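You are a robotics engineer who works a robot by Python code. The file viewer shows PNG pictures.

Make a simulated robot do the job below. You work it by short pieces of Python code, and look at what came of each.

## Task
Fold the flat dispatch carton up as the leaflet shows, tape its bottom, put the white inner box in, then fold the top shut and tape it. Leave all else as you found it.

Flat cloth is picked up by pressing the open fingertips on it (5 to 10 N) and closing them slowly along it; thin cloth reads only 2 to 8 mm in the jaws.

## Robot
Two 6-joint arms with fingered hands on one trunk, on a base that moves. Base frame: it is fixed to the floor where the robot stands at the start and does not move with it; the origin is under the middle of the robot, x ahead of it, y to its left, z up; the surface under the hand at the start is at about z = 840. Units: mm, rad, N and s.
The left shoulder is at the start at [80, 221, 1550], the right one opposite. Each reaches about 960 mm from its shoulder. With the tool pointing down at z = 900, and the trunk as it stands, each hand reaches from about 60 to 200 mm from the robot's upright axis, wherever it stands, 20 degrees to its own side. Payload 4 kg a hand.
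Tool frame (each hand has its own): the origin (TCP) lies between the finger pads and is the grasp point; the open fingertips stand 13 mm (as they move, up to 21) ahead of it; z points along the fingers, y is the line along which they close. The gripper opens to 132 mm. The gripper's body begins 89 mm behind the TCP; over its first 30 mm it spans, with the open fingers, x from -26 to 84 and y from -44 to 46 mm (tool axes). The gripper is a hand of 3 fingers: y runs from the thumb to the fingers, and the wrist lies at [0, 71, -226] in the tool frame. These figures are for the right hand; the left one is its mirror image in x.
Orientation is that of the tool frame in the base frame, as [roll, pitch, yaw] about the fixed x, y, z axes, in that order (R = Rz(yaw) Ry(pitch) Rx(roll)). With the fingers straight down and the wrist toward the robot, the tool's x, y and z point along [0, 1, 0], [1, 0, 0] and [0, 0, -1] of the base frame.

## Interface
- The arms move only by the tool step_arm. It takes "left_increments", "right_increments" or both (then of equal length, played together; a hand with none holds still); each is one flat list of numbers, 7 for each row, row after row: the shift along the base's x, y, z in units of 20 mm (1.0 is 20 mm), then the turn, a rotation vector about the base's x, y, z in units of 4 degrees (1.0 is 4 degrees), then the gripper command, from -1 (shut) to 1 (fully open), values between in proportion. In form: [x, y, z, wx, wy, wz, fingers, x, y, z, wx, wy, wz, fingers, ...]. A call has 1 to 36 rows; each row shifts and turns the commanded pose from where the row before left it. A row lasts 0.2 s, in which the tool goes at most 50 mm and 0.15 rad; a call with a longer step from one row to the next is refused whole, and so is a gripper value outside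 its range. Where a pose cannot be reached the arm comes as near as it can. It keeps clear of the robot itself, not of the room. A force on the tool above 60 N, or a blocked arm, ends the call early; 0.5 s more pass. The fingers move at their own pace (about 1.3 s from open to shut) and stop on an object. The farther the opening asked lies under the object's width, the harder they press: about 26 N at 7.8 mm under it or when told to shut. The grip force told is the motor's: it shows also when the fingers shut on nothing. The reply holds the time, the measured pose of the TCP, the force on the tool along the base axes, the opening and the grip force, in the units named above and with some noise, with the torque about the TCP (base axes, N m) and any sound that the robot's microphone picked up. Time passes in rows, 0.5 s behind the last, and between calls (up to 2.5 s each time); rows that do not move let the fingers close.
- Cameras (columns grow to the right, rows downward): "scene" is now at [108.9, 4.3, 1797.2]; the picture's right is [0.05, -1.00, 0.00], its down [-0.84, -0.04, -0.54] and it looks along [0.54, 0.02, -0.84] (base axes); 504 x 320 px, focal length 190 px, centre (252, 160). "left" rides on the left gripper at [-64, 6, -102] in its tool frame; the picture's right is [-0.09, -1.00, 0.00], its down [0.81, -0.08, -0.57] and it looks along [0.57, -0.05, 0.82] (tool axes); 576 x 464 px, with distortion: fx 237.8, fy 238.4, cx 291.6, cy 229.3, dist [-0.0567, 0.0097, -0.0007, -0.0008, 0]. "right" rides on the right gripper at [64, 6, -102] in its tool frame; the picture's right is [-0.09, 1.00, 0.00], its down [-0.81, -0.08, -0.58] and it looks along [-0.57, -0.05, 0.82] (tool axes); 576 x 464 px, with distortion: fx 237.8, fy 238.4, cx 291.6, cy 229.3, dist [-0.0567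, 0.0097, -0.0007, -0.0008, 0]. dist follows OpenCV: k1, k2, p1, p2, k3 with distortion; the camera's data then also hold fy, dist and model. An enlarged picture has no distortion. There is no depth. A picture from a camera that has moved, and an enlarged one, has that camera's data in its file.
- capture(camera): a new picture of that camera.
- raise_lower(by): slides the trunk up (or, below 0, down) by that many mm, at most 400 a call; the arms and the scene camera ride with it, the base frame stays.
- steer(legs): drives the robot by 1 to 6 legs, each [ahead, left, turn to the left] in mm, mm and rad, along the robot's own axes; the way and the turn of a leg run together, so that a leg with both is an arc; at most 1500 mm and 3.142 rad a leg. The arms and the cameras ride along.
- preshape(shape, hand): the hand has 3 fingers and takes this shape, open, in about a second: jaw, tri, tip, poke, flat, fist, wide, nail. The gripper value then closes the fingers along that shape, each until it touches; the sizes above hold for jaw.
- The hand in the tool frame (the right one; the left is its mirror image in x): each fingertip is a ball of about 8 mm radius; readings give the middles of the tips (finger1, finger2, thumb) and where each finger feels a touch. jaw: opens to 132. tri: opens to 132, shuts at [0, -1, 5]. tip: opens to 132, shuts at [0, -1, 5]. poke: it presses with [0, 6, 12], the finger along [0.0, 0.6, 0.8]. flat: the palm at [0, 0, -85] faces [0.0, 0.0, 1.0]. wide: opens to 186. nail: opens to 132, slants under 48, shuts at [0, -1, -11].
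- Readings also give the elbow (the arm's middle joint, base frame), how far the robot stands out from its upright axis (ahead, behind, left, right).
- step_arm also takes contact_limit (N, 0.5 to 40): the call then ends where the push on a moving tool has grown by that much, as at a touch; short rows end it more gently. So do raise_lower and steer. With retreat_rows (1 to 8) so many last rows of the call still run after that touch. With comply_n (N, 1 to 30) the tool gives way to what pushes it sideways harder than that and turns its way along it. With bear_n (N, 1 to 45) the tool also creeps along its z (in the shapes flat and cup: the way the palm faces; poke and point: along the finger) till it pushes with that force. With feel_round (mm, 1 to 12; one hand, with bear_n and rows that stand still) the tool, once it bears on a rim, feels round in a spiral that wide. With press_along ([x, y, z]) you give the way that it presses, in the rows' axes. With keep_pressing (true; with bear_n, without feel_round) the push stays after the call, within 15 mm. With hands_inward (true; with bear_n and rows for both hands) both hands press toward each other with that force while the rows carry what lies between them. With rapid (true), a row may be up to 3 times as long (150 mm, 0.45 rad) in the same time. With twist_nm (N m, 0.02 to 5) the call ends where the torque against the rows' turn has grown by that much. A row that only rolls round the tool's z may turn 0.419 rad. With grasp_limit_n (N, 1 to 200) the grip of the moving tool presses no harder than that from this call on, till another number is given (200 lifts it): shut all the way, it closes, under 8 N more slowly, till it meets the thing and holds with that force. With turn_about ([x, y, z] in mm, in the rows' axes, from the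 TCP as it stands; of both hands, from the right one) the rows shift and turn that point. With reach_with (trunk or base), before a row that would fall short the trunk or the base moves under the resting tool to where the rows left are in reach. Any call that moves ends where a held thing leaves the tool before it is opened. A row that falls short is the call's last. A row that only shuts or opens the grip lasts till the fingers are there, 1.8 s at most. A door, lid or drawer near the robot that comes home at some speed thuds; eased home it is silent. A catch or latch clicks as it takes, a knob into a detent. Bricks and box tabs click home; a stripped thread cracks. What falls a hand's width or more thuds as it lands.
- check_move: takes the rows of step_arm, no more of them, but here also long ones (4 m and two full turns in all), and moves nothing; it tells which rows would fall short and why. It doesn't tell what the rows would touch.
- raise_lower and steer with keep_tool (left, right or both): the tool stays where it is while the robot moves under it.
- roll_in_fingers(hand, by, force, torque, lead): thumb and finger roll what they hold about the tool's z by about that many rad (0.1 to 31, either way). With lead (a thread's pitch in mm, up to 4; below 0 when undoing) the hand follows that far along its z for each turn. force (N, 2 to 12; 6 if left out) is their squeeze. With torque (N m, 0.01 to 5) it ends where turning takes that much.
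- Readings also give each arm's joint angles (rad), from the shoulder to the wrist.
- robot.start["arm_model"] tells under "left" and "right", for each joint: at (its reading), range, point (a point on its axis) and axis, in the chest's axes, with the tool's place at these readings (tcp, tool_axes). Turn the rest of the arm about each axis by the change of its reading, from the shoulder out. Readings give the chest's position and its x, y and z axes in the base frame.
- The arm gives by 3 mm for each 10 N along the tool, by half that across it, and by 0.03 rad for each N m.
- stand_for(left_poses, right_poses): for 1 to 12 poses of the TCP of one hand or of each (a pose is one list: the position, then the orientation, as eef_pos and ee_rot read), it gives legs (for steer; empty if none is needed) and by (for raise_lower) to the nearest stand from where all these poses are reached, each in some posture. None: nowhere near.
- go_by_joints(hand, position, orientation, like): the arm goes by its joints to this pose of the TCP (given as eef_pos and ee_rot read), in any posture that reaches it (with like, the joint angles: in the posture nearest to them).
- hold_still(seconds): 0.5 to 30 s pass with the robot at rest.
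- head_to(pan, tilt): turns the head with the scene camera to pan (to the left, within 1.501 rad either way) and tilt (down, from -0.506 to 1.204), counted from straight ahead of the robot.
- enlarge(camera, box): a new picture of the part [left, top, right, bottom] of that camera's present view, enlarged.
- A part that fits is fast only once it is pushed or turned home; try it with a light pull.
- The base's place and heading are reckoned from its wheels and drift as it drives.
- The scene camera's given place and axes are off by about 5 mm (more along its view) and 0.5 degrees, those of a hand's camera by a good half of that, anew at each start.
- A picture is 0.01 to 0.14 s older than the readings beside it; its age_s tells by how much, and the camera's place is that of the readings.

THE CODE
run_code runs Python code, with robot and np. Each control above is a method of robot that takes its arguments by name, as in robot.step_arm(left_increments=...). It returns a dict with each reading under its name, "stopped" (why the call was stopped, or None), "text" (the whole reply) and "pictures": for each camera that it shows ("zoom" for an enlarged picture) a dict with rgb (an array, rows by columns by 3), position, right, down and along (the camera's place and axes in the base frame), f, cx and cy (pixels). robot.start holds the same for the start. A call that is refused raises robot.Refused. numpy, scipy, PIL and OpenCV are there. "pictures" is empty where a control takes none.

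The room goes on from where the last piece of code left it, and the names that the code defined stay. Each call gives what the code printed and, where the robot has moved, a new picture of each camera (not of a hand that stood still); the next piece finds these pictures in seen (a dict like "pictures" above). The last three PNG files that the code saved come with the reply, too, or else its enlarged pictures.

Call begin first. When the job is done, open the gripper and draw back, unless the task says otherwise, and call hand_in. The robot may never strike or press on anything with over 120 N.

Request:
begin()

```text
The code runs in /workdir/runs/start0.
time: 0.0
left_eef_pos: [617.1, 333.6, 965.9]
left_ee_rot: [-3.139, 0.002, 1.572]
left_wrist_force: [0.1, -0.1, 0.4]
left_ft_torque: [0.0, -0.02, -0.03]
left_opening: 132.1
left_finger_force: 0.1
left_shape: jaw
left_fingertips: [[-12.3, 74.6, 5.5], [12.0, 74.2, 5.1], [-0.1, -75.5, 4.0]]
left_joint angles: [0.183, 0.775, 0.0, 0.567, -0.131, -2.026, -0.201]
left_elbow: [363.8, 274.0, 1306.1]
right_eef_pos: [667.5, -144.8, 1030.6]
right_ee_rot: [-3.14, 0.002, 1.571]
right_wrist_force: [0.7, -0.2, 0.1]
right_ft_torque: [-0.01, 0.01, 0.0]
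right_opening: 132.0
right_finger_force: 0.1
right_shape: jaw
right_fingertips: [[12.3, 73.7, 5.7], [-11.2, 73.7, 5.2], [-0.6, -75.1, 3.8]]
right_joint angles: [-0.113, 0.995, 0.0, 0.332, 0.08, -2.018, 0.122]
right_elbow: [412.0, -181.0, 1379.9]
trunk travel left (down, up): [-803.0, 37.0]
robot x, y, heading: [0.6, -0.0, 0.001]
stands out: [797.0, 290.0, 380.0, 299.0]
chest position: [7.1, 1.1, 1550.2]
chest axes: [[1.0, 0.0, -0.004], [0.0, 1.0, -0.0005], [0.004, 0.0005, 1.0]]
head pan, tilt: [0.047, 0.995]
at 0 s; pictures: scene, right, left
```

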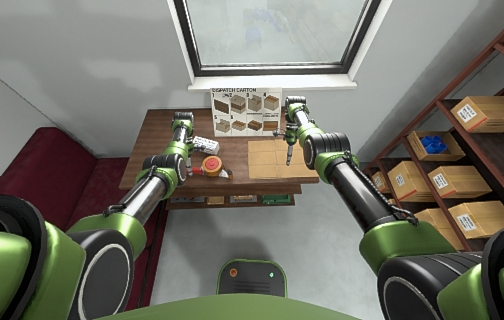

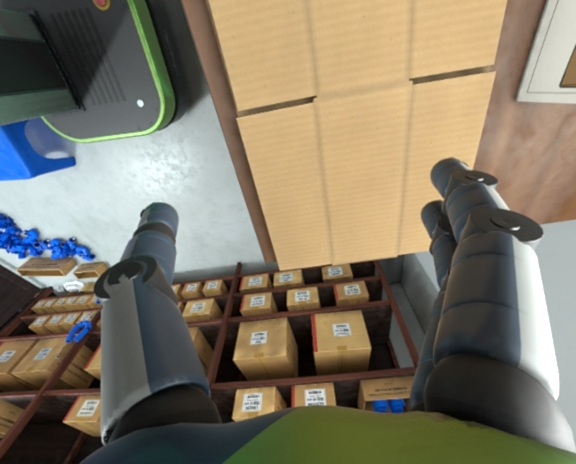

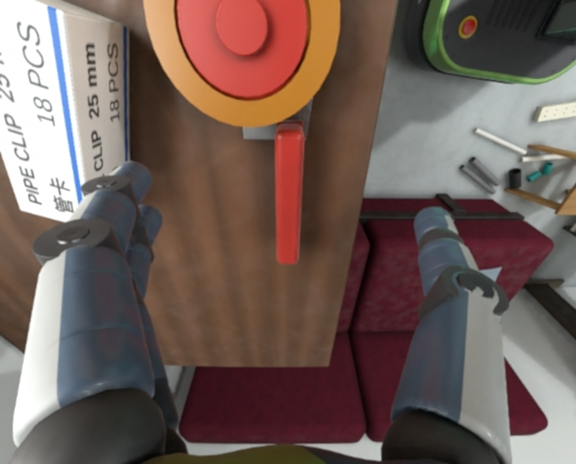

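```python
r=robot.enlarge(camera="scene", box=[205,82,290,142])
r2=robot.enlarge(camera="scene", box=[170,120,250,190])
r3=robot.enlarge(camera="scene", box=[235,125,325,190])
print(r.keys()); print(r['text'])
print({k:v for k,v in r['pictures']['zoom'].items() if k!='rgb'}, r['pictures']['zoom']['rgb'].shape)
print(robot.start['arm_model'])
print(robot.start.keys())
```

```text
dict_keys(['stopped', 'text', '5.33 times; it has an f, cx and cy of its own', 'pictures'])
5.33 times; it has an f, cx and cy of its own
{'position': array([ 108.9,    4.3, 1797.2]), 'right': array([ 4.630e-02, -9.989e-01,  4.000e-04]), 'down': array([-0.8402, -0.0391, -0.5409]), 'along': array([ 0.5404,  0.0248, -0.8411]), 'f': 1010.7, 'cx': 276.0, 'cy': 416.0, 'age_s': 0.03} (320, 504, 3)
{'left': {'at': [0.18413, 0.7751, 0.0, 0.56688, -0.1309, -2.02633, -0.19984], 'range': [[-1.8675, 1.8675], [-1.15192, 2.16421], [0.0, 0.0], [0.03491, 2.56563], [-2.86234, 2.86234], [-2.00713, 2.00713], [-3.00197, 3.00197]], 'point': [[73.5, 219.9, 104.2], [73.9, 220.0, 0.6], [151.6, 234.4, -79.5], [359.4, 273.1, -239.6], [456.0, 291.1, -301.0], [678.9, 332.6, -352.9], [634.2, 332.6, -406.7]], 'axis': [[-0.004, -0.0005, 1.0], [0.1831, -0.9831, 0.0002], [0.0, 0.0, 0.0], [0.1831, -0.9831, 0.0002], [-0.9584, -0.1784, 0.2229], [0.1529, -0.98, -0.1271], [0.6382, -0.0002, 0.7698]], 'slides': [False, False, False, False, False, False, False], 'tcp': [609.5, 332.7, -578.9], 'tool_axes': [[0.0, 1.0, 0.0003], [1.0, 0.0, 0.0059], [0.0059, 0.0003, -1.0]]}, 'right': {'at': [-0.11432, 0.99449, 0.0, 0.33231, 0.08116, -2.0183, 0.12305], 'range': [[-1.8675, 1.8675], [-1.15192, 2.16421], [0.0, 0.0], [0.03491, 2.56563], [-2.86234, 2.86234], [-2.00713, 2.00713], [-3.00197, 3.00197]], 'point': [[73.5, -221.7, 103.9], [73.9, -221.7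, 0.3], [167.8, -210.9, -60.6], [407.5, -183.4, -170.8], [504.1, -172.3, -233.7], [728.6, -146.5, -289.0], [683.9, -146.5, -342.9]], 'axis': [[0.004, 0.0005, -1.0], [0.114, -0.9935, -0.0001], [0.0, 0.0, 0.0], [0.114, -0.9935, -0.0001], [0.965, 0.1108, -0.2377], [0.0945, -0.9924, -0.0788], [-0.6381, 0.0004, -0.7699]], 'slides': [False, False, False, False, False, False, False], 'tcp': [659.2, -146.4, -515.0], 'tool_axes': [[-0.0001, 1.0, 0.0005], [1.0, 0.0001, 0.0061], [0.0061, 0.0005, -1.0]]}}
dict_keys(['stopped', 'text', 'time', 'left_eef_pos', 'left_ee_rot', 'left_wrist_force', 'left_ft_torque', 'left_opening', 'left_finger_force', 'left_shape', 'left_fingertips', 'left_joint angles', 'left_elbow', 'right_eef_pos', 'right_ee_rot', 'right_wrist_force', 'right_ft_torque', 'right_opening', 'right_finger_force', 'right_shape', 'right_fingertips', 'right_joint angles', 'right_elbow', 'trunk travel left (down, up)', 'robot x, y, heading', 'stands out', 'chest position', 'chest axes', 'head pan, tilt', 'pictures', 'arm_model'])
at 0 s; pictures: 002_zoom.png, 003_zoom.png, 004_zoom.png
```

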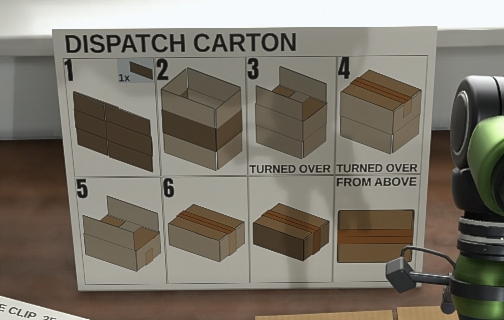

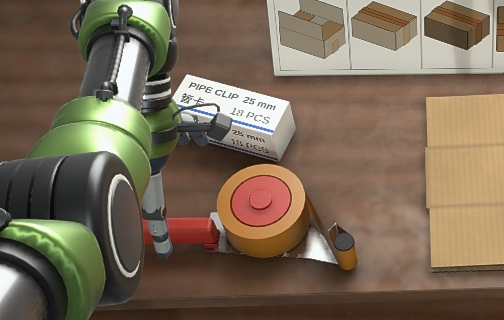

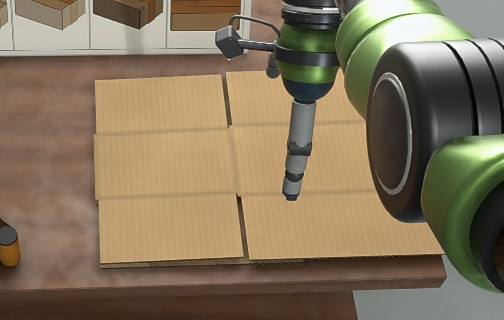

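```python
from PIL import Image
import cv2
def save(p,name,scale=1):
    im=Image.fromarray(p['rgb'] if isinstance(p,dict) else p)
    if scale!=1: im=im.resize((int(im.width*scale),int(im.height*scale)),Image.LANCZOS)
    im.save(name)
a=robot.enlarge(camera="scene", box=[210,86,250,114])['pictures']['zoom']
b=robot.enlarge(camera="scene", box=[244,86,284,114])['pictures']['zoom']
c=robot.enlarge(camera="scene", box=[210,110,250,138])['pictures']['zoom']
d=robot.enlarge(camera="scene", box=[244,110,284,138])['pictures']['zoom']
print(a['f'],a['rgb'].shape)
save(np.vstack([np.hstack([a['rgb'],b['rgb']]),np.hstack([c['rgb'],d['rgb']])]),'leaf.png',1.3)
print({k:v for k,v in robot.start['pictures']['left'].items() if k!='rgb'})
```

```text
2165.8 (320, 504, 3)
{'position': array([ 624.7,  270.1, 1067.1]), 'right': array([-0.9957, -0.0924,  0.0019]), 'down': array([-0.0745,  0.8147,  0.5751]), 'along': array([-0.0547,  0.5725, -0.8181]), 'f': 237.8, 'cx': 291.6, 'cy': 229.3, 'fy': 238.4, 'dist': array([-0.0567,  0.0097, -0.0007, -0.0008,  0.    ]), 'model': 'radial', 'age_s': 0.039}
at 0 s; pictures: leaf.png
```

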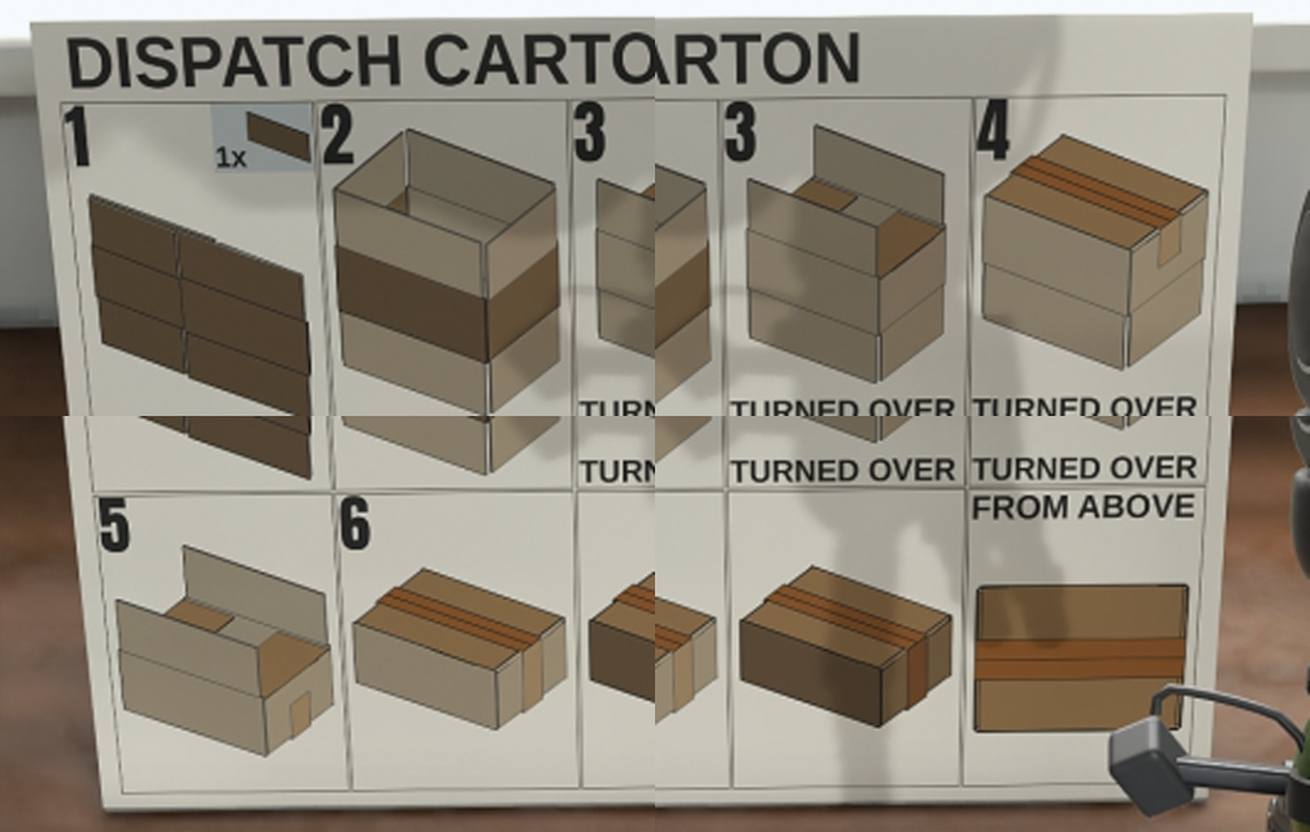

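```python
from scipy.spatial.transform import Rotation as Rot
np.set_printoptions(precision=1,suppress=True,linewidth=150)
def ray(p,u,v):
    if 'dist' in p and p.get('dist') is not None:
        K=np.array([[p['f'],0,p['cx']],[0,p.get('fy',p['f']),p['cy']],[0,0,1.]])
        x,y=cv2.undistortPointsIter(np.array([[[u,v]]],float),K,np.array(p['dist'],float),None,None,(cv2.TERM_CRITERIA_COUNT|cv2.TERM_CRITERIA_EPS,50,1e-9))[0,0]
    else:
        x,y=(u-p['cx'])/p['f'],(v-p['cy'])/p['f']
    d=np.array(p['along'])+x*np.array(p['right'])+y*np.array(p['down'])
    return np.array(p['position'],float),d/np.linalg.norm(d)
def onz(p,u,v,z):
    o,d=ray(p,u,v); return o+d*(z-o[2])/d[2]
def onplane(p,u,v,pt,n):
    o,d=ray(p,u,v); n=np.array(n,float); return o+d*((np.array(pt)-o)@n)/(d@n)
def proj(p,P):
    P=np.atleast_2d(np.array(P,float))-p['position']
    z=P@p['along']; x=P@p['right']/z; y=P@p['down']/z
    if 'dist' in p and p.get('dist') is not None:
        k1,k2,p1,p2,k3=p['dist']; r2=x*x+y*y; s=1+k1*r2+k2*r2*r2+k3*r2**3
        x,y=x*s+2*p1*x*y+p2*(r2+2*x*x),y*s+p1*(r2+2*y*y)+2*p2*x*y
    return np.stack([x*p['f']+p['cx'],y*p.get('fy',p['f'])+p['cy']],1)
def tri(*obs):
    A=np.zeros((3,3));b=np.zeros(3);rs=[]
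    for p,u,v in obs:
        o,d=ray(p,u,v);M=np.eye(3)-np.outer(d,d);A+=M;b+=M@o;rs.append((o,M))
    X=np.linalg.solve(A,b)
    return X,np.array([np.linalg.norm(M@(X-o)) for o,M in rs])
S0=robot.start['pictures']
z3=r3['pictures']['zoom']; z2=r2['pictures']['zoom']; z1=r['pictures']['zoom']
for n,uv in dict(farleft=(95,80),nearleft=(101,263),slotfar=(224,73),slotnear=(245,258),foldL1=(94,134),foldL2=(96,199),nearright=(441,254),slotend1=(229,127),slotend2=(238,194),tablecorner=(445,279),tableedge=(10,292)).items():
    print(n,onz(z3,*uv,846))
R=S0['right']
for n,uv in dict(nearright=(277,267),slotnear=(237,114),slotend2=(314,99),slotend1=(411,81),slotfar=(495,68),fold2R=(333,263),fold1R=(398,256)).items():
    print(n,onz(R,*uv,846))
print(tri((z3,245,258),(R,237,114)),tri((z3,238,194),(R,314,99)),tri((z3,229,127),(R,411,81)),tri((z3,224,73),(R,495,68)),tri((z3,441,254),(R,277,267)))
print('leaflet',onz(z1,79,291,840),onz(z1,422,286,840))
for uv in [(119,188),(148,109),(318,181)]: print('table',onz(S0['scene'],*uv,840))
save(S0['scene'],'s.png',2.5)
```

```text
farleft [860.8  63.7 846. ]
nearleft [596.4  41.7 846. ]
slotfar [ 880.2 -103.3  846. ]
slotnear [ 610.5 -122.6  846. ]
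foldL1 [775.5  60.1 846. ]
foldL2 [681.3  52.2 846. ]
nearright [ 626.1 -347.5  846. ]
slotend1 [ 794. -108.  846.]
slotend2 [ 696.1 -116.8  846. ]
tablecorner [ 594.3 -347.4  846. ]
tableedge [555.4 141.5 846. ]
nearright [ 622.1 -352.9  846. ]
slotnear [ 607.9 -119.8  846. ]
slotend2 [ 693.1 -113.   846. ]
slotend1 [ 794.8 -104.   846. ]
slotfar [881.1 -97.7 846. ]
fold2R [ 714.  -352.5  846. ]
fold1R [ 818.4 -347.5  846. ]
(array([ 608.6, -120.7,  849.3]), array([1.4, 1.4])) (array([ 692.7, -114.2,  851.4]), array([1.8, 1.8])) (array([ 795. , -106.1,  845. ]), array([2., 2.])) (array([852.6, -97.4, 882.4]), array([2.4, 2.4])) (array([ 623. , -345.6,  852.8]), array([0.7, 0.7]))
leaflet [894.3 281.6 840. ] [ 921.8 -137.7  840. ]
table [507.6 752.5 840. ]
table [1128.5  807.1  840. ]
table [ 601.3 -343.6  840. ]
at 0 s; pictures: s.png
```

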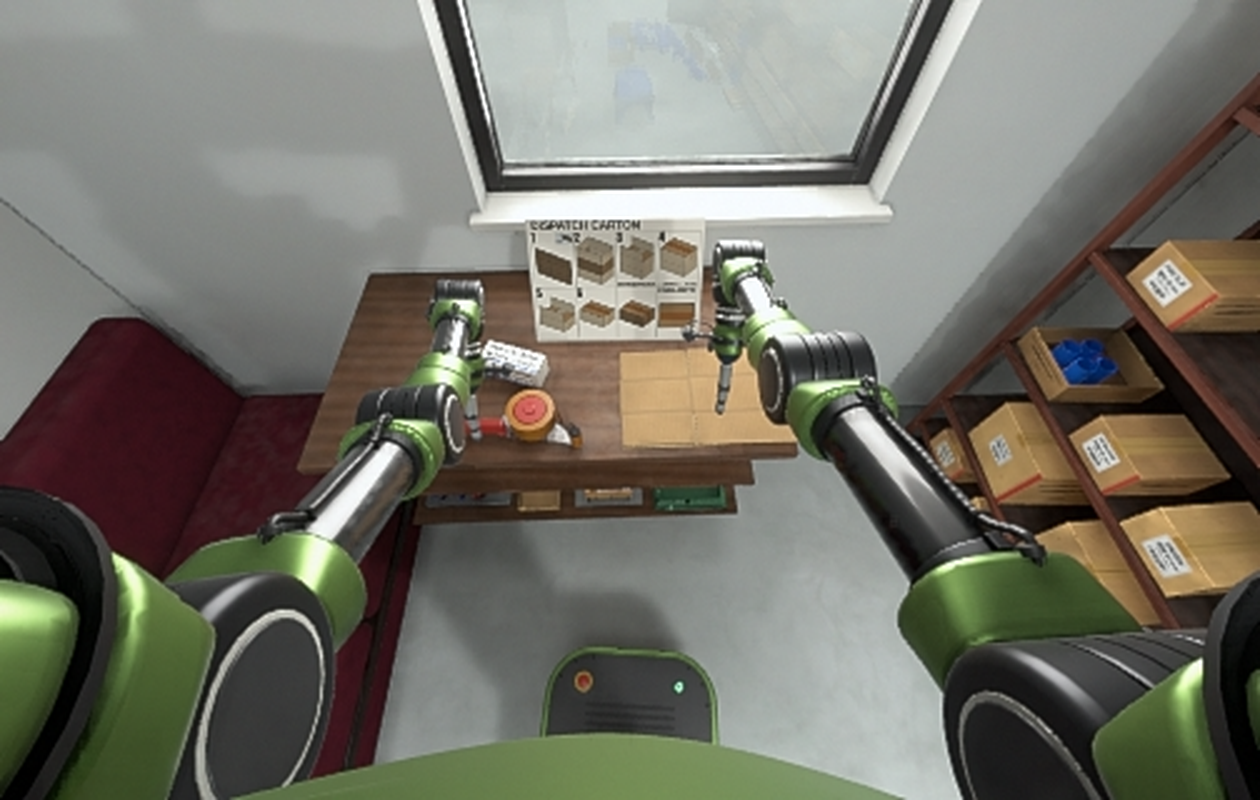

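```python
import time
ST={k:v for k,v in robot.start.items() if k!='pictures'}
GR={'left':1.0,'right':1.0}
PIC={}
def upd(r):
    for k,v in r.items():
        if k!='pictures': ST[k]=v
    for k,v in r.get('pictures',{}).items(): PIC[k]=v
    return r
def pos(h): return np.array(ST[h+'_eef_pos'],float)
def rot(h): return Rot.from_euler('xyz',ST[h+'_ee_rot']).as_matrix()
def eul(R): return [float(x) for x in Rot.from_matrix(R).as_euler('xyz')]
def unit(v): v=np.array(v,float); return v/np.linalg.norm(v)
def Rzy(z,y):
    z=unit(z); y=np.array(y,float); y=unit(y-z*(y@z)); return np.stack([np.cross(y,z),y,z],1)
def Rax(ax,deg): return Rot.from_rotvec(unit(ax)*np.radians(deg)).as_matrix()
def g_of(mm): return float(np.clip(mm/66.0-1,-1,1))
def show(r=None,hs=('left','right')):
    if r is not None and r.get('stopped'): print('STOPPED:',r['stopped'])
    for h in hs:
        R=rot(h)
        print(h,'p',pos(h),'z',np.round(R[:,2],2).tolist(),'y',np.round(R[:,1],2).tolist(),'F',ST[h+'_wrist_force'],'T',ST[h+'_ft_torque'],'open',ST[h+'_opening'],'gf',ST[h+'_finger_force'],'q',np.round(ST[h+'_joint angles'],2).tolist())
    if r is not None:
        ex=[l for l in r['text'].split('\n') if not any(l.startswith(s) for s in ('time','left_eef','left_ee_','left_wrist','left_ft','left_open','left_finger_f','left_shape','left_fingert','left_joint','left_elbow','right_eef','right_ee_','right_wrist','right_ft','right_open','right_finger_f','right_shape','right_fingert','right_joint','right_elbow','trunk','robot x','stands','chest','head'))]
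        if ex: print(' | '.join(ex))
def rows_from(p0,R0,seq):
    rows=[]
    for p,R,g in seq:
        w=Rot.from_matrix(R@R0.T).as_rotvec()
        rows+= list((p-p0)/20.0)+list(np.degrees(w)/4.0)+[g]
        p0,R0=p,R
    return [float(x) for x in rows]
def interp(p0,R0,p1,R1,n,g):
    w=Rot.from_matrix(R1@R0.T).as_rotvec()
    return [(p0+(p1-p0)*(i/n),Rot.from_rotvec(w*i/n).as_matrix()@R0,g) for i in range(1,n+1)]
def nsteps(p0,R0,p1,R1,step,astep):
    return max(1,int(np.ceil(np.linalg.norm(p1-p0)/step)),int(np.ceil(np.linalg.norm(Rot.from_matrix(R1@R0.T).as_rotvec())/astep)))
def play(seqs,quiet=False,**kw):
    # seqs: {hand:[(p,R,g),...]} absolute poses
    n=max(len(s) for s in seqs.values())
    for h in seqs: seqs[h]=seqs[h]+[seqs[h][-1]]*(n-len(seqs[h]))
    prev={h:(pos(h),rot(h)) for h in seqs}
    for i in range(0,n,36):
        a={}
        for h,s in seqs.items():
            a[h+'_increments']=rows_from(*prev[h],s[i:i+36]); prev[h]=s[min(i+35,n-1)][:2]; GR[h]=s[min(i+35,n-1)][2]
        r=upd(robot.step_arm(**a,**kw))
        if r['stopped']: break
    if not quiet or r['stopped']: show(r,tuple(seqs))
    return r
def mv(left=None,right=None,step=30,astep=0.1,quiet=False,**kw):
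    # each: (p,R,g) with None for keep
    T={}
    for h,t in (('left',left),('right',right)):
        if t is None: continue
        t=list(t)+[None]*(3-len(t))
        T[h]=(pos(h) if t[0] is None else np.array(t[0],float), rot(h) if t[1] is None else t[1], GR[h] if t[2] is None else t[2])
    n=max(nsteps(pos(h),rot(h),t[0],t[1],step,astep) for h,t in T.items())
    return play({h:interp(pos(h),rot(h),t[0],t[1],n,t[2]) for h,t in T.items()},quiet=quiet,**kw)
def grip(h,g,n=1,**kw):
    GR[h]=g
    r=upd(robot.step_arm(**{h+'_increments':[0,0,0,0,0,0,float(g)]*n},**kw)); show(r,(h,)); return r
def cap(c): 
    p=robot.capture(camera=c)['pictures'][c]; PIC[c]=p; return p
def zoom(c,box,name=None,scale=1):
    p=robot.enlarge(camera=c,box=[int(x) for x in box])['pictures']['zoom']
    if name: save(p,name,scale)
    return p
AM=robot.start['arm_model']
def fk(h,q,chest=None,full=False):
    m=AM[h]; Rr=np.eye(3); t=np.zeros(3); pts=[]; axs=[]
    for i in range(7):
        a=np.array(m['axis'][i]); c=np.array(m['point'][i])
        pts.append(Rr@c+t); axs.append(Rr@a)
        if i==2: continue
        Ri=Rot.from_rotvec(unit(a)*(q[i]-m['at'][i])).as_matrix()
        t=Rr@(c-Ri@c)+t; Rr=Rr@Ri
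    p=Rr@np.array(m['tcp'])+t; R=Rr@np.array(m['tool_axes']).T
    cp=np.array(ST['chest position']) if chest is None else np.array(chest[0]); cR=np.array(ST['chest axes']).T if chest is None else chest[1]
    if full: return cR@p+cp,cR@R,[cR@x+cp for x in pts],[cR@x for x in axs]
    return cR@p+cp,cR@R
for h in ('left','right'):
    p,R=fk(h,ST[h+'_joint angles']); print(p,pos(h),np.round(R,2),np.round(rot(h),2))
zg=zoom('left',[130,0,380,280],'g.png',1.5)
zs=zoom('scene',[190,150,240,185],'g2.png',2)
```

```text
[614.5 332.8 968.7] [617.1 333.6 965.9] [[ 0.  1.  0.]
 [ 1. -0. -0.]
 [-0.  0. -1.]] [[-0.  1. -0.]
 [ 1.  0. -0.]
 [-0. -0. -1.]]
[ 664.6 -146.5 1032.8] [ 667.5 -144.8 1030.6] [[ 0.  1.  0.]
 [ 1. -0. -0.]
 [-0.  0. -1.]] [[-0.  1. -0.]
 [ 1.  0. -0.]
 [-0. -0. -1.]]
at 0 s; pictures: g.png, g2.png
```

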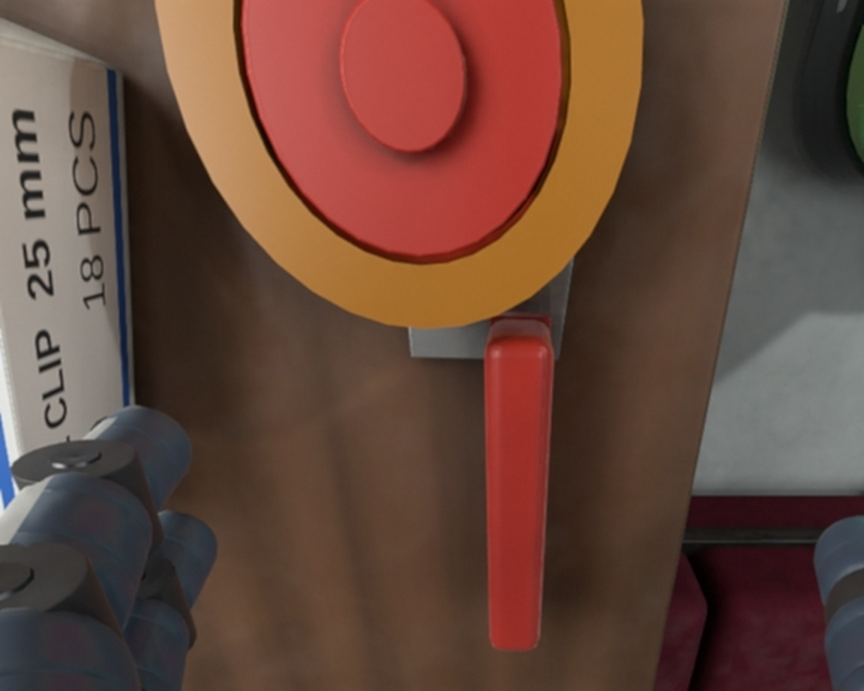

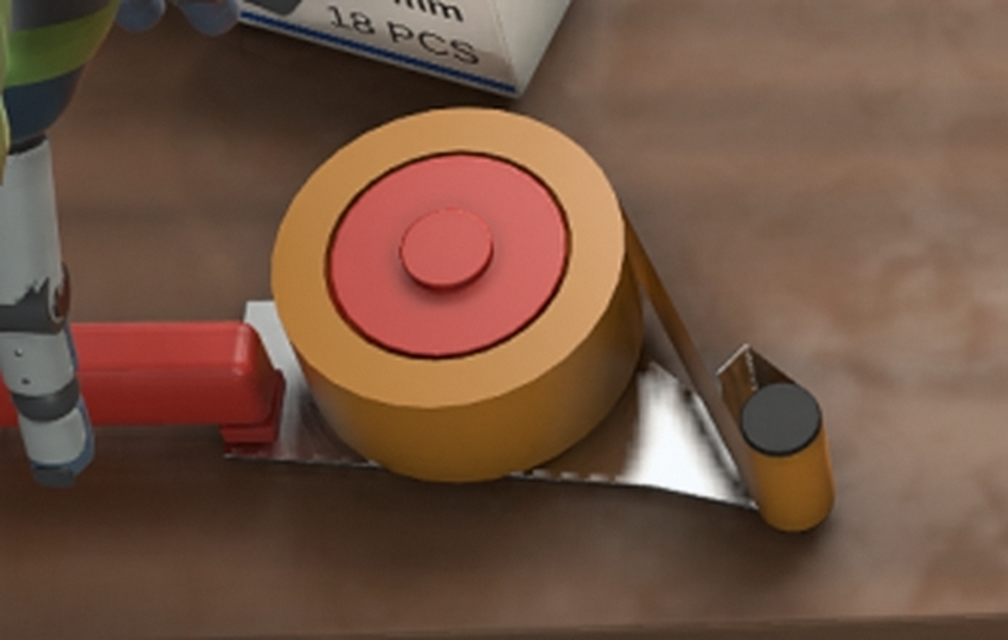

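```python
R0=Rzy([0,0,-1],[1,0,0])
r=mv(left=([620,330,1040],R0),right=([640,-250,1100],R0))
r=mv(left=([620,130,1000],Rax([1,0,0],-20)@R0))
G1=PIC['left']; save(G1,'g1.png',1.6)
```

```text
left p [618.7 334.6 968.1] z [-0.0, -0.0, -1.0] y [1.0, 0.0, -0.0] F [-0.2, 1.1, 0.7] T [-0.03, 0.0, -0.01] open 132.1 gf 0.0 q [0.18, 0.78, 0.0, 0.56, -0.13, -2.02, -0.2]
right p [ 667.3 -148.2 1031.2] z [-0.0, -0.0, -1.0] y [1.0, 0.0, -0.0] F [-0.1, 0.3, 0.7] T [-0.03, -0.02, -0.05] open 132.0 gf 0.0 q [-0.11, 1.0, 0.0, 0.34, 0.08, -2.02, 0.12]
left hand out of reach, approached as far as the arm can: row 1 (row 1: joint 5 at its end (1 is at the shoulder); short by 14.0 mm and 0.0 rad) | right hand out of reach, approached as far as the arm can: row 1 (row 1: joint 5 at its end (1 is at the shoulder); short by 22.0 mm and 0.0 rad) | left joints allow a turn about the tool's z of: [2.793, -3.142] | right joints allow a turn about the tool's z of: [0.175, -0.349]
left p [620.2 324.5 967.9] z [-0.0, -0.02, -1.0] y [1.0, 0.0, -0.0] F [0.4, 0.4, -0.4] T [0.0, 0.0, -0.02] open 132.1 gf 0.0 q [0.18, 0.78, 0.0, 0.56, -0.11, -2.03, -0.2]
left hand out of reach, approached as far as the arm can: row 1 (row 1: joint 5 at its end (1 is at the shoulder); short by 21.0 mm and 0.035 rad) | left joints allow a turn about the tool's z of: [2.793, -3.142]
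Traceback (most recent call last):
  File "code5", line 4, in <module>
    G1=PIC['left']; save(G1,'g1.png',1.6)
       ~~~^^^^^^^^
KeyError: 'left'
at 2 s; pictures: scene, right, left
```

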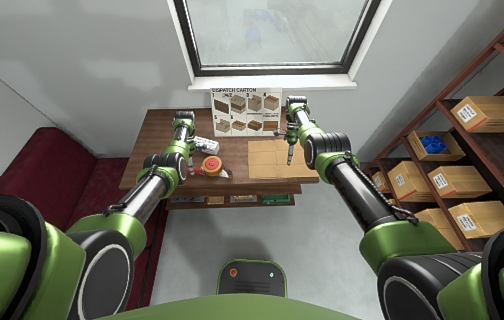

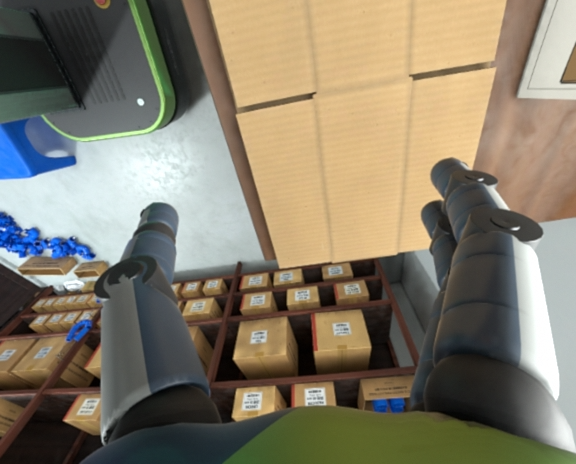

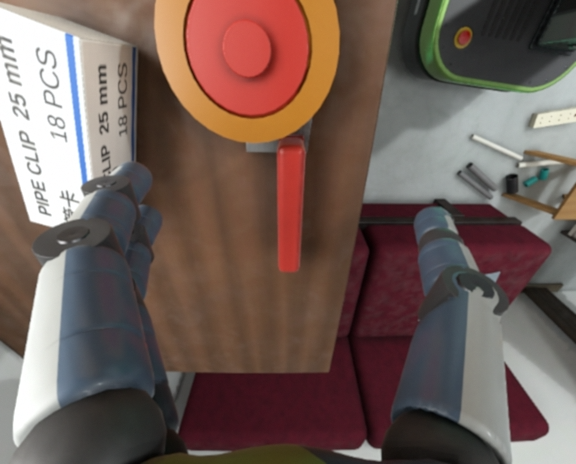

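```python
def rv(a,t):
    a=np.asarray(a,float);K=np.array([[0,-a[2],a[1]],[a[2],0,-a[0]],[-a[1],a[0],0]]);return np.eye(3)+np.sin(t)*K+(1-np.cos(t))*K@K
def ang(a,u,v):
    u=u-a*(a@u);v=v-a*(a@v);return np.arctan2(a@np.cross(u,v),u@v)
KM={}
for h in AM:
    m=AM[h];A=[unit(a) if np.linalg.norm(a)>0 else None for a in m['axis']];P=[np.array(p) for p in m['point']]
    Rt=np.array(m['tool_axes']).T; U,_,V=np.linalg.svd(Rt);Rt=U@V
    KM[h]=dict(A=A,P=P,Rt=Rt,w=Rt.T@(P[5]-np.array(m['tcp'])),at=np.array(m['at']),rng=np.array(m['range']))
    print(h,KM[h]['w'],np.round(Rt.T@A[6],3))
def wrap(x): return (x+np.pi)%(2*np.pi)-np.pi
def chest_now(): return (np.array(ST['chest position'],float),np.array(ST['chest axes'],float).T)
def chest_at(x,y,th,z): return (np.array([x+7*np.cos(th),y+7*np.sin(th),z]),Rax([0,0,1],np.degrees(th)) if th!=0 else np.eye(3))
def ik(h,p,R,chest=None):
    k=KM[h];A,P=k['A'],k['P'];cp,cR=chest if chest is not None else chest_now()
    W=cR.T@(np.array(p)+R@k['w']-cp);Rc=cR.T@R
    d0=ang(A[0],P[5]-P[0],W-P[0]);R_0=rv(A[0],d0)
    W1=R_0.T@(W-P[0])+P[0]
    u=P[3]-P[1];f=P[5]-P[3];l1,l2=np.linalg.norm(u),np.linalg.norm(f);D=np.linalg.norm(W1-P[1])
    c=(D*D-l1*l1-l2*l2)/(2*l1*l2)
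    if abs(c)>1: return []
    d3=np.arccos(c)-ang(A[3],u,f);R_3=rv(A[3],d3)
    d1=ang(A[1],u+R_3@f,W1-P[1]);R_1=rv(A[1],d1)
    Rw=(R_0@R_1@R_3).T@Rc@k['Rt'].T
    t=Rw@A[6];b=np.arccos(np.clip(t@A[4],-1,1));b0=ang(A[5],A[4],A[6]);out=[]
    for s in (1,-1):
        d5=s*b-b0;R_5=rv(A[5],d5);d4=ang(A[4],R_5@A[6],t);R_4=rv(A[4],d4)
        M=(R_4@R_5).T@Rw;d6=ang(A[6],A[5],M@A[5])
        q=wrap(k['at']+np.array([d0,d1,0,d3,d4,d5,d6]))
        mg=np.minimum(q-k['rng'][:,0],k['rng'][:,1]-q);mg[2]=9
        out.append((float(mg.min()),q))
    out.sort(key=lambda x:-x[0]);return out
def ikp(h,p,R,chest=None,label=''):
    s=ik(h,p,R,chest);print(label,h,[(round(m,2),np.round(q,2).tolist()) for m,q in s]);return s
for h in ('left','right'):
    ikp(h,pos(h),rot(h));print(ST[h+'_joint angles'])
for yaw in (0,45,90,135,180,225,270,315):
    ikp('left',[620,200,1000],Rax([0,0,1],yaw)@R0,label=yaw)
print(ST['text'])
```

```text
left [  -0.    70.7 -225.6] [ 0.   0.6 -0.8]
right [   0.    70.8 -225.6] [ 0.  -0.6  0.8]
 left [(0.03, [0.18, 0.83, 0.0, 0.46, -0.11, -1.98, -0.19]), (-0.17, [0.18, 0.83, 0.0, 0.46, 3.04, 1.98, 2.95])]
[0.175, 0.784, 0.0, 0.555, -0.108, -2.03, -0.195]
 right []
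[-0.11, 0.995, 0.0, 0.337, 0.077, -2.025, 0.119]
0 left [(-0.19, [-0.03, 0.7, 0.0, 0.79, 0.03, -2.19, 0.04]), (-0.25, [-0.03, 0.7, 0.0, 0.79, -3.11, 2.19, -3.1])]
45 left [(-0.05, [0.05, 0.62, 0.0, 0.94, 0.51, -2.06, 0.86]), (-0.05, [0.05, 0.62, 0.0, 0.94, -2.63, 2.06, -2.28])]
90 left [(0.3, [0.09, 0.45, 0.0, 1.22, 0.7, -1.71, 1.57]), (0.3, [0.09, 0.45, 0.0, 1.22, -2.44, 1.71, -1.58])]
135 left [(0.73, [0.06, 0.3, 0.0, 1.45, 0.53, -1.28, 2.27]), (0.25, [0.06, 0.3, 0.0, 1.45, -2.62, 1.28, -0.88])]
180 left [(-0.09, [-0.04, 0.24, 0.0, 1.53, -0.03, -1.07, -3.09]), (-0.25, [-0.04, 0.24, 0.0, 1.53, 3.11, 1.07, 0.05])]
225 left [(0.69, [-0.14, 0.31, 0.0, 1.43, -0.56, -1.32, -2.19]), (0.28, [-0.14, 0.31, 0.0, 1.43, 2.58, 1.32, 0.95])]
270 left [(0.26, [-0.17, 0.47, 0.0, 1.19, -0.7, -1.75, -1.5]), (0.26, [-0.17, 0.47, 0.0, 1.19, 2.44, 1.75, 1.64])]
315 left [(-0.08, [-0.12, 0.63, 0.0, 0.92, -0.47, -2.08, -0.79]), (-0.08, [-0.12, 0.63, 0.0, 0.92, 2.67, 2.08, 2.35])]
time: 1.6
left_eef_pos: [620.2, 324.5, 967.9]
left_ee_rot: [-3.138, 0.02, 1.571]
left_wrist_force: [0.4, 0.4, -0.4]
left_ft_torque: [0.0, 0.0, -0.02]
left_opening: 132.1
left_finger_force: 0.0
left_shape: jaw
left_fingertips: [[-12.3, 74.6, 5.5], [12.0, 74.2, 5.1], [-0.1, -75.5, 4.0]]
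left_joint angles: [0.175, 0.784, 0.0, 0.555, -0.108, -2.03, -0.195]
left_elbow: [367.0, 271.4, 1312.5]
left hand out of reach, approached as far as the arm can: row 1 (row 1: joint 5 at its end (1 is at the shoulder); short by 21.0 mm and 0.035 rad)
right_eef_pos: [667.3, -148.2, 1031.1]
right_ee_rot: [-3.139, 0.004, 1.571]
right_wrist_force: [0.5, 0.0, 0.5]
right_ft_torque: [0.02, 0.0, -0.03]
right_opening: 132.0
right_finger_force: 0.1
right_shape: jaw
right_fingertips: [[12.3, 73.7, 5.7], [-11.2, 73.7, 5.2], [-0.6, -75.1, 3.8]]
right_joint angles: [-0.11, 0.995, 0.0, 0.337, 0.077, -2.025, 0.119]
right_elbow: [410.7, -181.9, 1377.5]
left joints allow a turn about the tool's z of: [2.793, -3.142]
trunk travel left (down, up): [-803.0, 37.0]
robot x, y, heading: [0.6, -0.0, 0.001]
stands out: [797.0, 290.0, 374.0, 299.0]
chest position: [7.2, 1.0, 1550.2]
chest axes: [[1.0, 0.0, -0.004], [0.0, 1.0, -0.0005], [0.004, 0.0005, 1.0]]
head pan, tilt: [0.047, 0.995]
at 2 s; pictures: none, as the robot has not moved
```

```python
OFF=np.array([2.6,1.0,-2.8])
_ik=ik
def ik(h,p,R,chest=None): return _ik(h,np.array(p,float)-OFF,R,chest)
def track(h,seq,chest=None,q0=None,verbose=True):
    q=np.array(ST[h+'_joint angles']) if q0 is None else np.array(q0); worst=(9,None,None); jump=0
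    for i,(p,R,g) in enumerate(seq):
        s=ik(h,p,R,chest)
        if not s:
            if verbose: print(h,'unreachable at',i,p)
            return -9,q
        m,qq=min(s,key=lambda x:np.abs(x[1]-q).sum())
        jump=max(jump,np.abs(qq-q).max()); q=qq
        if m<worst[0]: worst=(m,i,q)
    if verbose: print(h,'min margin %.2f at %d/%d'%(worst[0],worst[1],len(seq)),np.round(worst[2],2).tolist(),'jump %.2f'%jump,'end',np.round(q,2).tolist())
    return worst[0],q
def Rd(yaw): return Rax([0,0,1],yaw)@R0   # fingers down, tool y at azimuth yaw
sl=interp(pos('left'),rot('left'),np.array([590,330,1000.]),Rd(60),12,1)
sr=interp(pos('right'),rot('right'),np.array([600,-200,1030.]),Rd(-60),12,1)
track('left',sl);track('right',sr)
for h,s in (('left',sl),('right',sr)):
    print(robot.check_move(**{h+'_increments':rows_from(pos(h),rot(h),s)})['text'])
```

```text
left min margin -0.15 at 7/12 [0.26, 0.63, 0.0, 0.91, 0.34, -2.16, 0.53] jump 0.10 end [0.3, 0.54, 0.0, 1.09, 0.53, -2.11, 0.91]
right min margin -0.18 at 5/12 [-0.02, 0.69, 0.0, 0.91, 0.42, -2.19, 0.68] jump 0.15 end [0.08, 0.49, 0.0, 1.25, 0.65, -2.08, 1.2]
left hand would fall short: row 1, 2, 3, 4, 6, 7, 8, 9, 10, 11, 12 (row 1: joint 5 at its end (1 is at the shoulder); short by 3.0 mm and 0.052 rad; no clear posture reaches the last pose from here; it does with the base 0.0 mm ahead and 200.0 to the left; it does with the tool turned by [0.227, -0.14, 0.0] rad about the base axes; with reach_with the robot looks for a place from which the rows are in reach)
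left fingertips at the last pose, as now bent (base frame): [[636.0, 388.0, 996.0], [615.0, 400.0, 997.0], [551.0, 264.0, 997.0]]
right hand would fall short: row 1, 2, 3, 4, 5, 6, 7, 8, 9, 10, 11, 12 (row 1: joint 5 at its end (1 is at the shoulder); short by 5.0 mm and 0.052 rad; no clear posture reaches the last pose from here; it does with the base 0.0 mm ahead and -100.0 to the left; it does with the tool turned by [0.14, -0.227, 0.0] rad about the base axes; with reach_with the robot looks for a place from which the rows are in reach)
right fingertips at the last pose, as now bent (base frame): [[643.0, -259.0, 1029.0], [623.0, -271.0, 1029.0], [559.0, -136.0, 1030.0]]
at 2 s; pictures: scene
```

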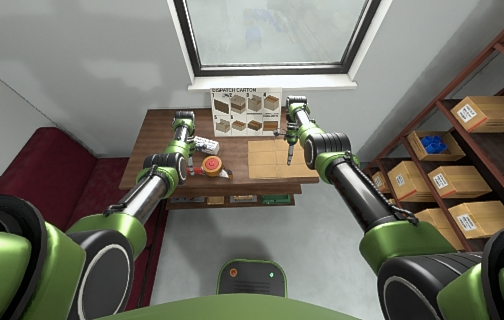

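```python
def fko(h,q,chest=None):
    p,R=fk(h,q,chest);U,_,V=np.linalg.svd(R);return p+OFF,U@V
def jpath(h,p1,R1,g=None,step=30,astep=0.11,branch=None,q0=None,p0=None,R0_=None,verbose=True):
    g=GR[h] if g is None else g
    q0=np.array(ST[h+'_joint angles']) if q0 is None else np.array(q0); p1=np.array(p1,float)
    p0=pos(h) if p0 is None else p0; R0_=rot(h) if R0_ is None else R0_
    s=ik(h,p1,R1)
    assert s,'unreachable'
    if branch is None: m,q1=min(s,key=lambda x:np.abs(x[1]-q0).sum()+(10 if x[0]<0 else 0))
    else: m,q1=[x for x in s if np.sign(x[1][5])==branch][0]
    a,Ra=fko(h,q0);b,Rb=fko(h,q1)
    e0=p0-a;e1=p1-b;w0=Rot.from_matrix(R0_@Ra.T).as_rotvec();w1=Rot.from_matrix(R1@Rb.T).as_rotvec()
    n=2
    while True:
        seq=[];ok=True;pp,RR=p0,R0_
        for i in range(1,n+1):
            t=i/n;p,R=fko(h,q0+(q1-q0)*t);p=p+e0*(1-t)+e1*t;R=Rot.from_rotvec(w0*(1-t)+w1*t).as_matrix()@R
            if np.linalg.norm(p-pp)>step or np.linalg.norm(Rot.from_matrix(R@RR.T).as_rotvec())>astep: ok=False;break
            seq.append((p,R,g));pp,RR=p,R
        if ok: break
        n+=max(1,n//4)
    if verbose:
        P=np.array([x[0] for x in seq]);T=np.array([x[0]+x[1]@np.array([0,s_*84,13]) for x in seq for s_ in (1,-1)])
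        print(h,'n',n,'margin %.2f'%m,'q1',np.round(q1,2).tolist(),'tcp range',P.min(0),P.max(0),'tips range',T.min(0),T.max(0))
    return seq
sl=jpath('left',[600,330,1020],Rax([0,1,0],-15)@Rd(90))
sr=jpath('right',[600,-230,1050],Rax([0,1,0],-15)@Rd(-90))
for h,s in (('left',sl),('right',sr)):
    print(robot.check_move(**{h+'_increments':rows_from(pos(h),rot(h),s)})['text'])
```

```text
left n 18 margin 0.23 q1 [0.37, 0.31, 0.0, 1.48, 0.76, -1.78, 1.27] tcp range [600.  327.6 962.8] [ 641.6  348.1 1020. ] tips range [542.6 246.  934.6] [ 717.6  424.8 1007.4]
right n 18 margin 0.28 q1 [0.18, 0.25, 0.0, 1.65, 0.74, -1.73, 1.49] tcp range [ 600.  -231.2 1006.8] [ 688.7 -155.  1050. ] tips range [ 591.1 -315.1  975.6] [ 767.  -146.  1037.4]
every row is in reach
left fingertips at the last pose, as now bent (base frame): [[611.0, 403.0, 1019.0], [588.0, 403.0, 1013.0], [599.0, 254.0, 1017.0]]
every row is in reach
right fingertips at the last pose, as now bent (base frame): [[609.0, -305.0, 1052.0], [586.0, -305.0, 1046.0], [597.0, -156.0, 1050.0]]
at 2 s; pictures: scene
```

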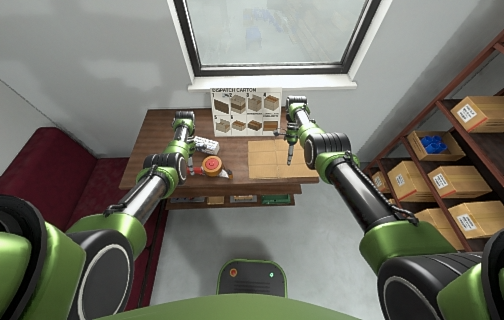

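```python
upd(robot.raise_lower(by=30))
sl=jpath('left',[600,330,1050],Rax([0,1,0],-15)@Rd(90))
sr=jpath('right',[600,-230,1080],Rax([0,1,0],-15)@Rd(-90))
r=play({'left':sl,'right':sr})
sl=jpath('left',[560,190,1010],Rax([0,1,0],-25)@Rd(90))
r=play({'left':sl})
G1=cap('left'); save(G1,'g1.png',1.6)
print(ST['chest position'])
```

```text
left n 18 margin 0.23 q1 [0.37, 0.31, 0.0, 1.48, 0.76, -1.78, 1.27] tcp range [600.  327.  993.2] [ 640.7  347.8 1050. ] tips range [541.6 246.  964.9] [ 716.7  424.6 1037.4]
right n 18 margin 0.28 q1 [0.18, 0.25, 0.0, 1.65, 0.74, -1.73, 1.49] tcp range [ 600.  -231.2 1037.3] [ 688.  -155.7 1080. ] tips range [ 591.4 -315.  1006. ] [ 766.6 -146.  1067.4]
left p [ 597.1  330.5 1052.2] z [0.26, -0.0, -0.97] y [-0.0, 1.0, -0.0] F [-0.5, -0.1, -0.2] T [-0.02, -0.04, 0.02] open 132.1 gf 0.1 q [0.38, 0.3, 0.0, 1.48, 0.76, -1.78, 1.27]
right p [ 595.5 -231.6 1082.8] z [0.26, 0.0, -0.96] y [0.0, -1.0, -0.0] F [0.4, 0.2, 0.5] T [-0.05, 0.01, 0.01] open 132.0 gf 0.0 q [0.18, 0.24, 0.0, 1.67, 0.75, -1.73, 1.48]
left joints allow a turn about the tool's z of: [0.349, -1.571] | right joints allow a turn about the tool's z of: [1.396, -0.349]
left n 6 margin 0.59 q1 [0.1, 0.01, 0.0, 1.7, 0.75, -1.42, 1.31] tcp range [ 560.  190. 1010.] [ 595.2  304.7 1042.4] tips range [565.5 106.  998.2] [ 599.1  388.7 1030. ]
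left p [ 560.8  188.5 1009.1] z [0.43, 0.01, -0.91] y [-0.0, 1.0, 0.01] F [-0.1, 0.6, -0.2] T [-0.01, -0.02, -0.01] open 132.1 gf 0.1 q [0.09, 0.0, 0.0, 1.7, 0.74, -1.4, 1.3]
left joints allow a turn about the tool's z of: [4.712, -1.396]
[2.5, -0.4, 1579.9]
at 10 s; pictures: scene, right, left, g1.png
```

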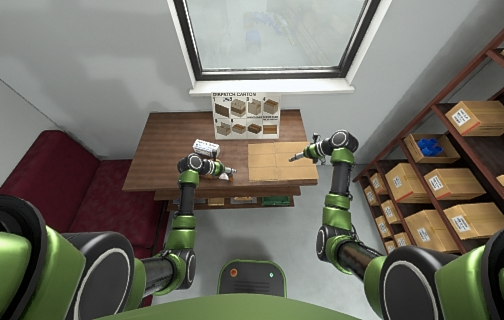

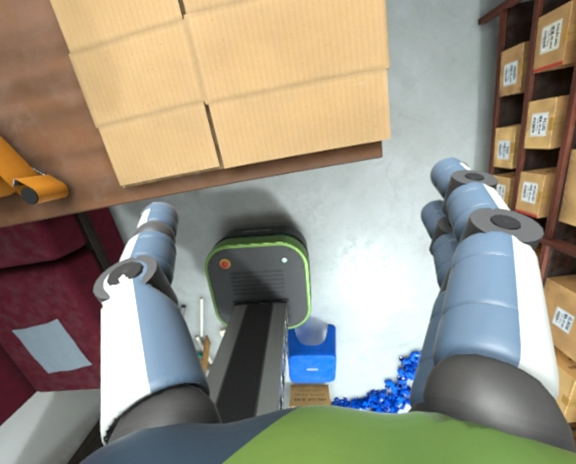

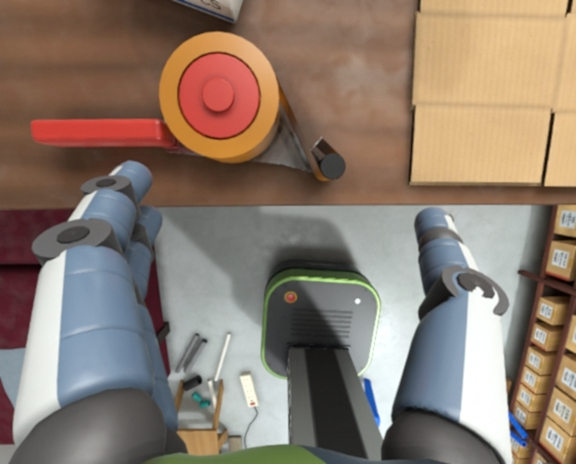

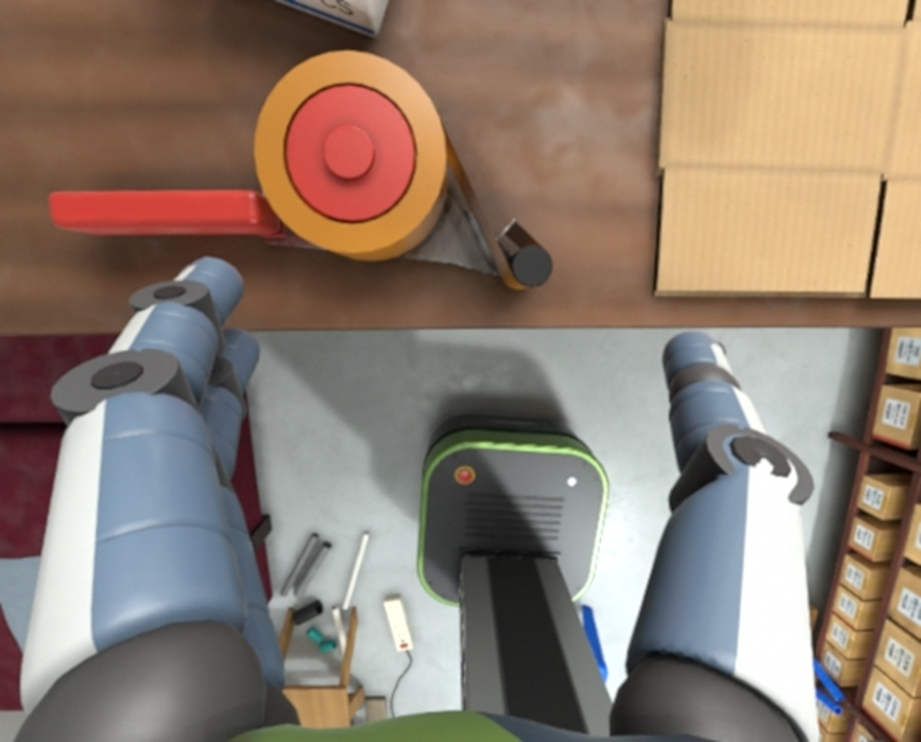

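```python
Z1=zoom('left',[260,100,380,200],'z1.png',1.5)
S1=cap('scene')
r=play({'left':jpath('left',[620,200,990],Rax([0,1,0],-30)@Rd(90))})
G2=cap('left'); save(G2,'g2.png',1.6)
r=play({'left':jpath('left',[650,110,960],Rax([0,1,0],-25)@Rd(90))})
G3=cap('left'); 
u,v=proj(G3,[615,140,870])[0]
Z3=zoom('left',[u-90,v-70,u+70,v+60],'z3.png',1.5)
print(G1['position'],G2['position'],G3['position'])
```

```text
left n 3 margin 0.72 q1 [0.12, 0.13, 0.0, 1.47, 0.79, -1.28, 1.15] tcp range [581.1 191.6 990. ] [ 620.  200. 1002.] tips range [586.9 107.7 978.7] [626.5 284.  990.8]
left p [618.2 200.9 989.1] z [0.5, -0.01, -0.87] y [0.0, 1.0, -0.0] F [-0.2, -0.4, -0.7] T [-0.01, 0.02, 0.0] open 132.1 gf 0.0 q [0.12, 0.12, 0.0, 1.48, 0.8, -1.3, 1.15]
left joints allow a turn about the tool's z of: [4.538, -1.222]
left n 4 margin 0.88 q1 [-0.09, 0.27, 0.0, 1.23, 0.74, -1.13, 1.3] tcp range [628.3 110.  960. ] [650.  179.9 980.9] tips range [634.2  26.  948.2] [655.5 263.8 969.9]
left p [651.8 108.1 959.7] z [0.42, -0.0, -0.91] y [0.0, 1.0, -0.0] F [0.1, -0.2, -0.1] T [0.0, -0.03, -0.01] open 132.1 gf 0.0 q [-0.09, 0.27, 0.0, 1.23, 0.75, -1.13, 1.29]
left joints allow a turn about the tool's z of: [4.712, -1.047]
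[ 575.9  194.1 1129.6] [ 623.4  208.6 1109.8] [ 666.9  115.4 1078.9]
at 13 s; pictures: scene, left, z1.png, g2.png, z3.png
```

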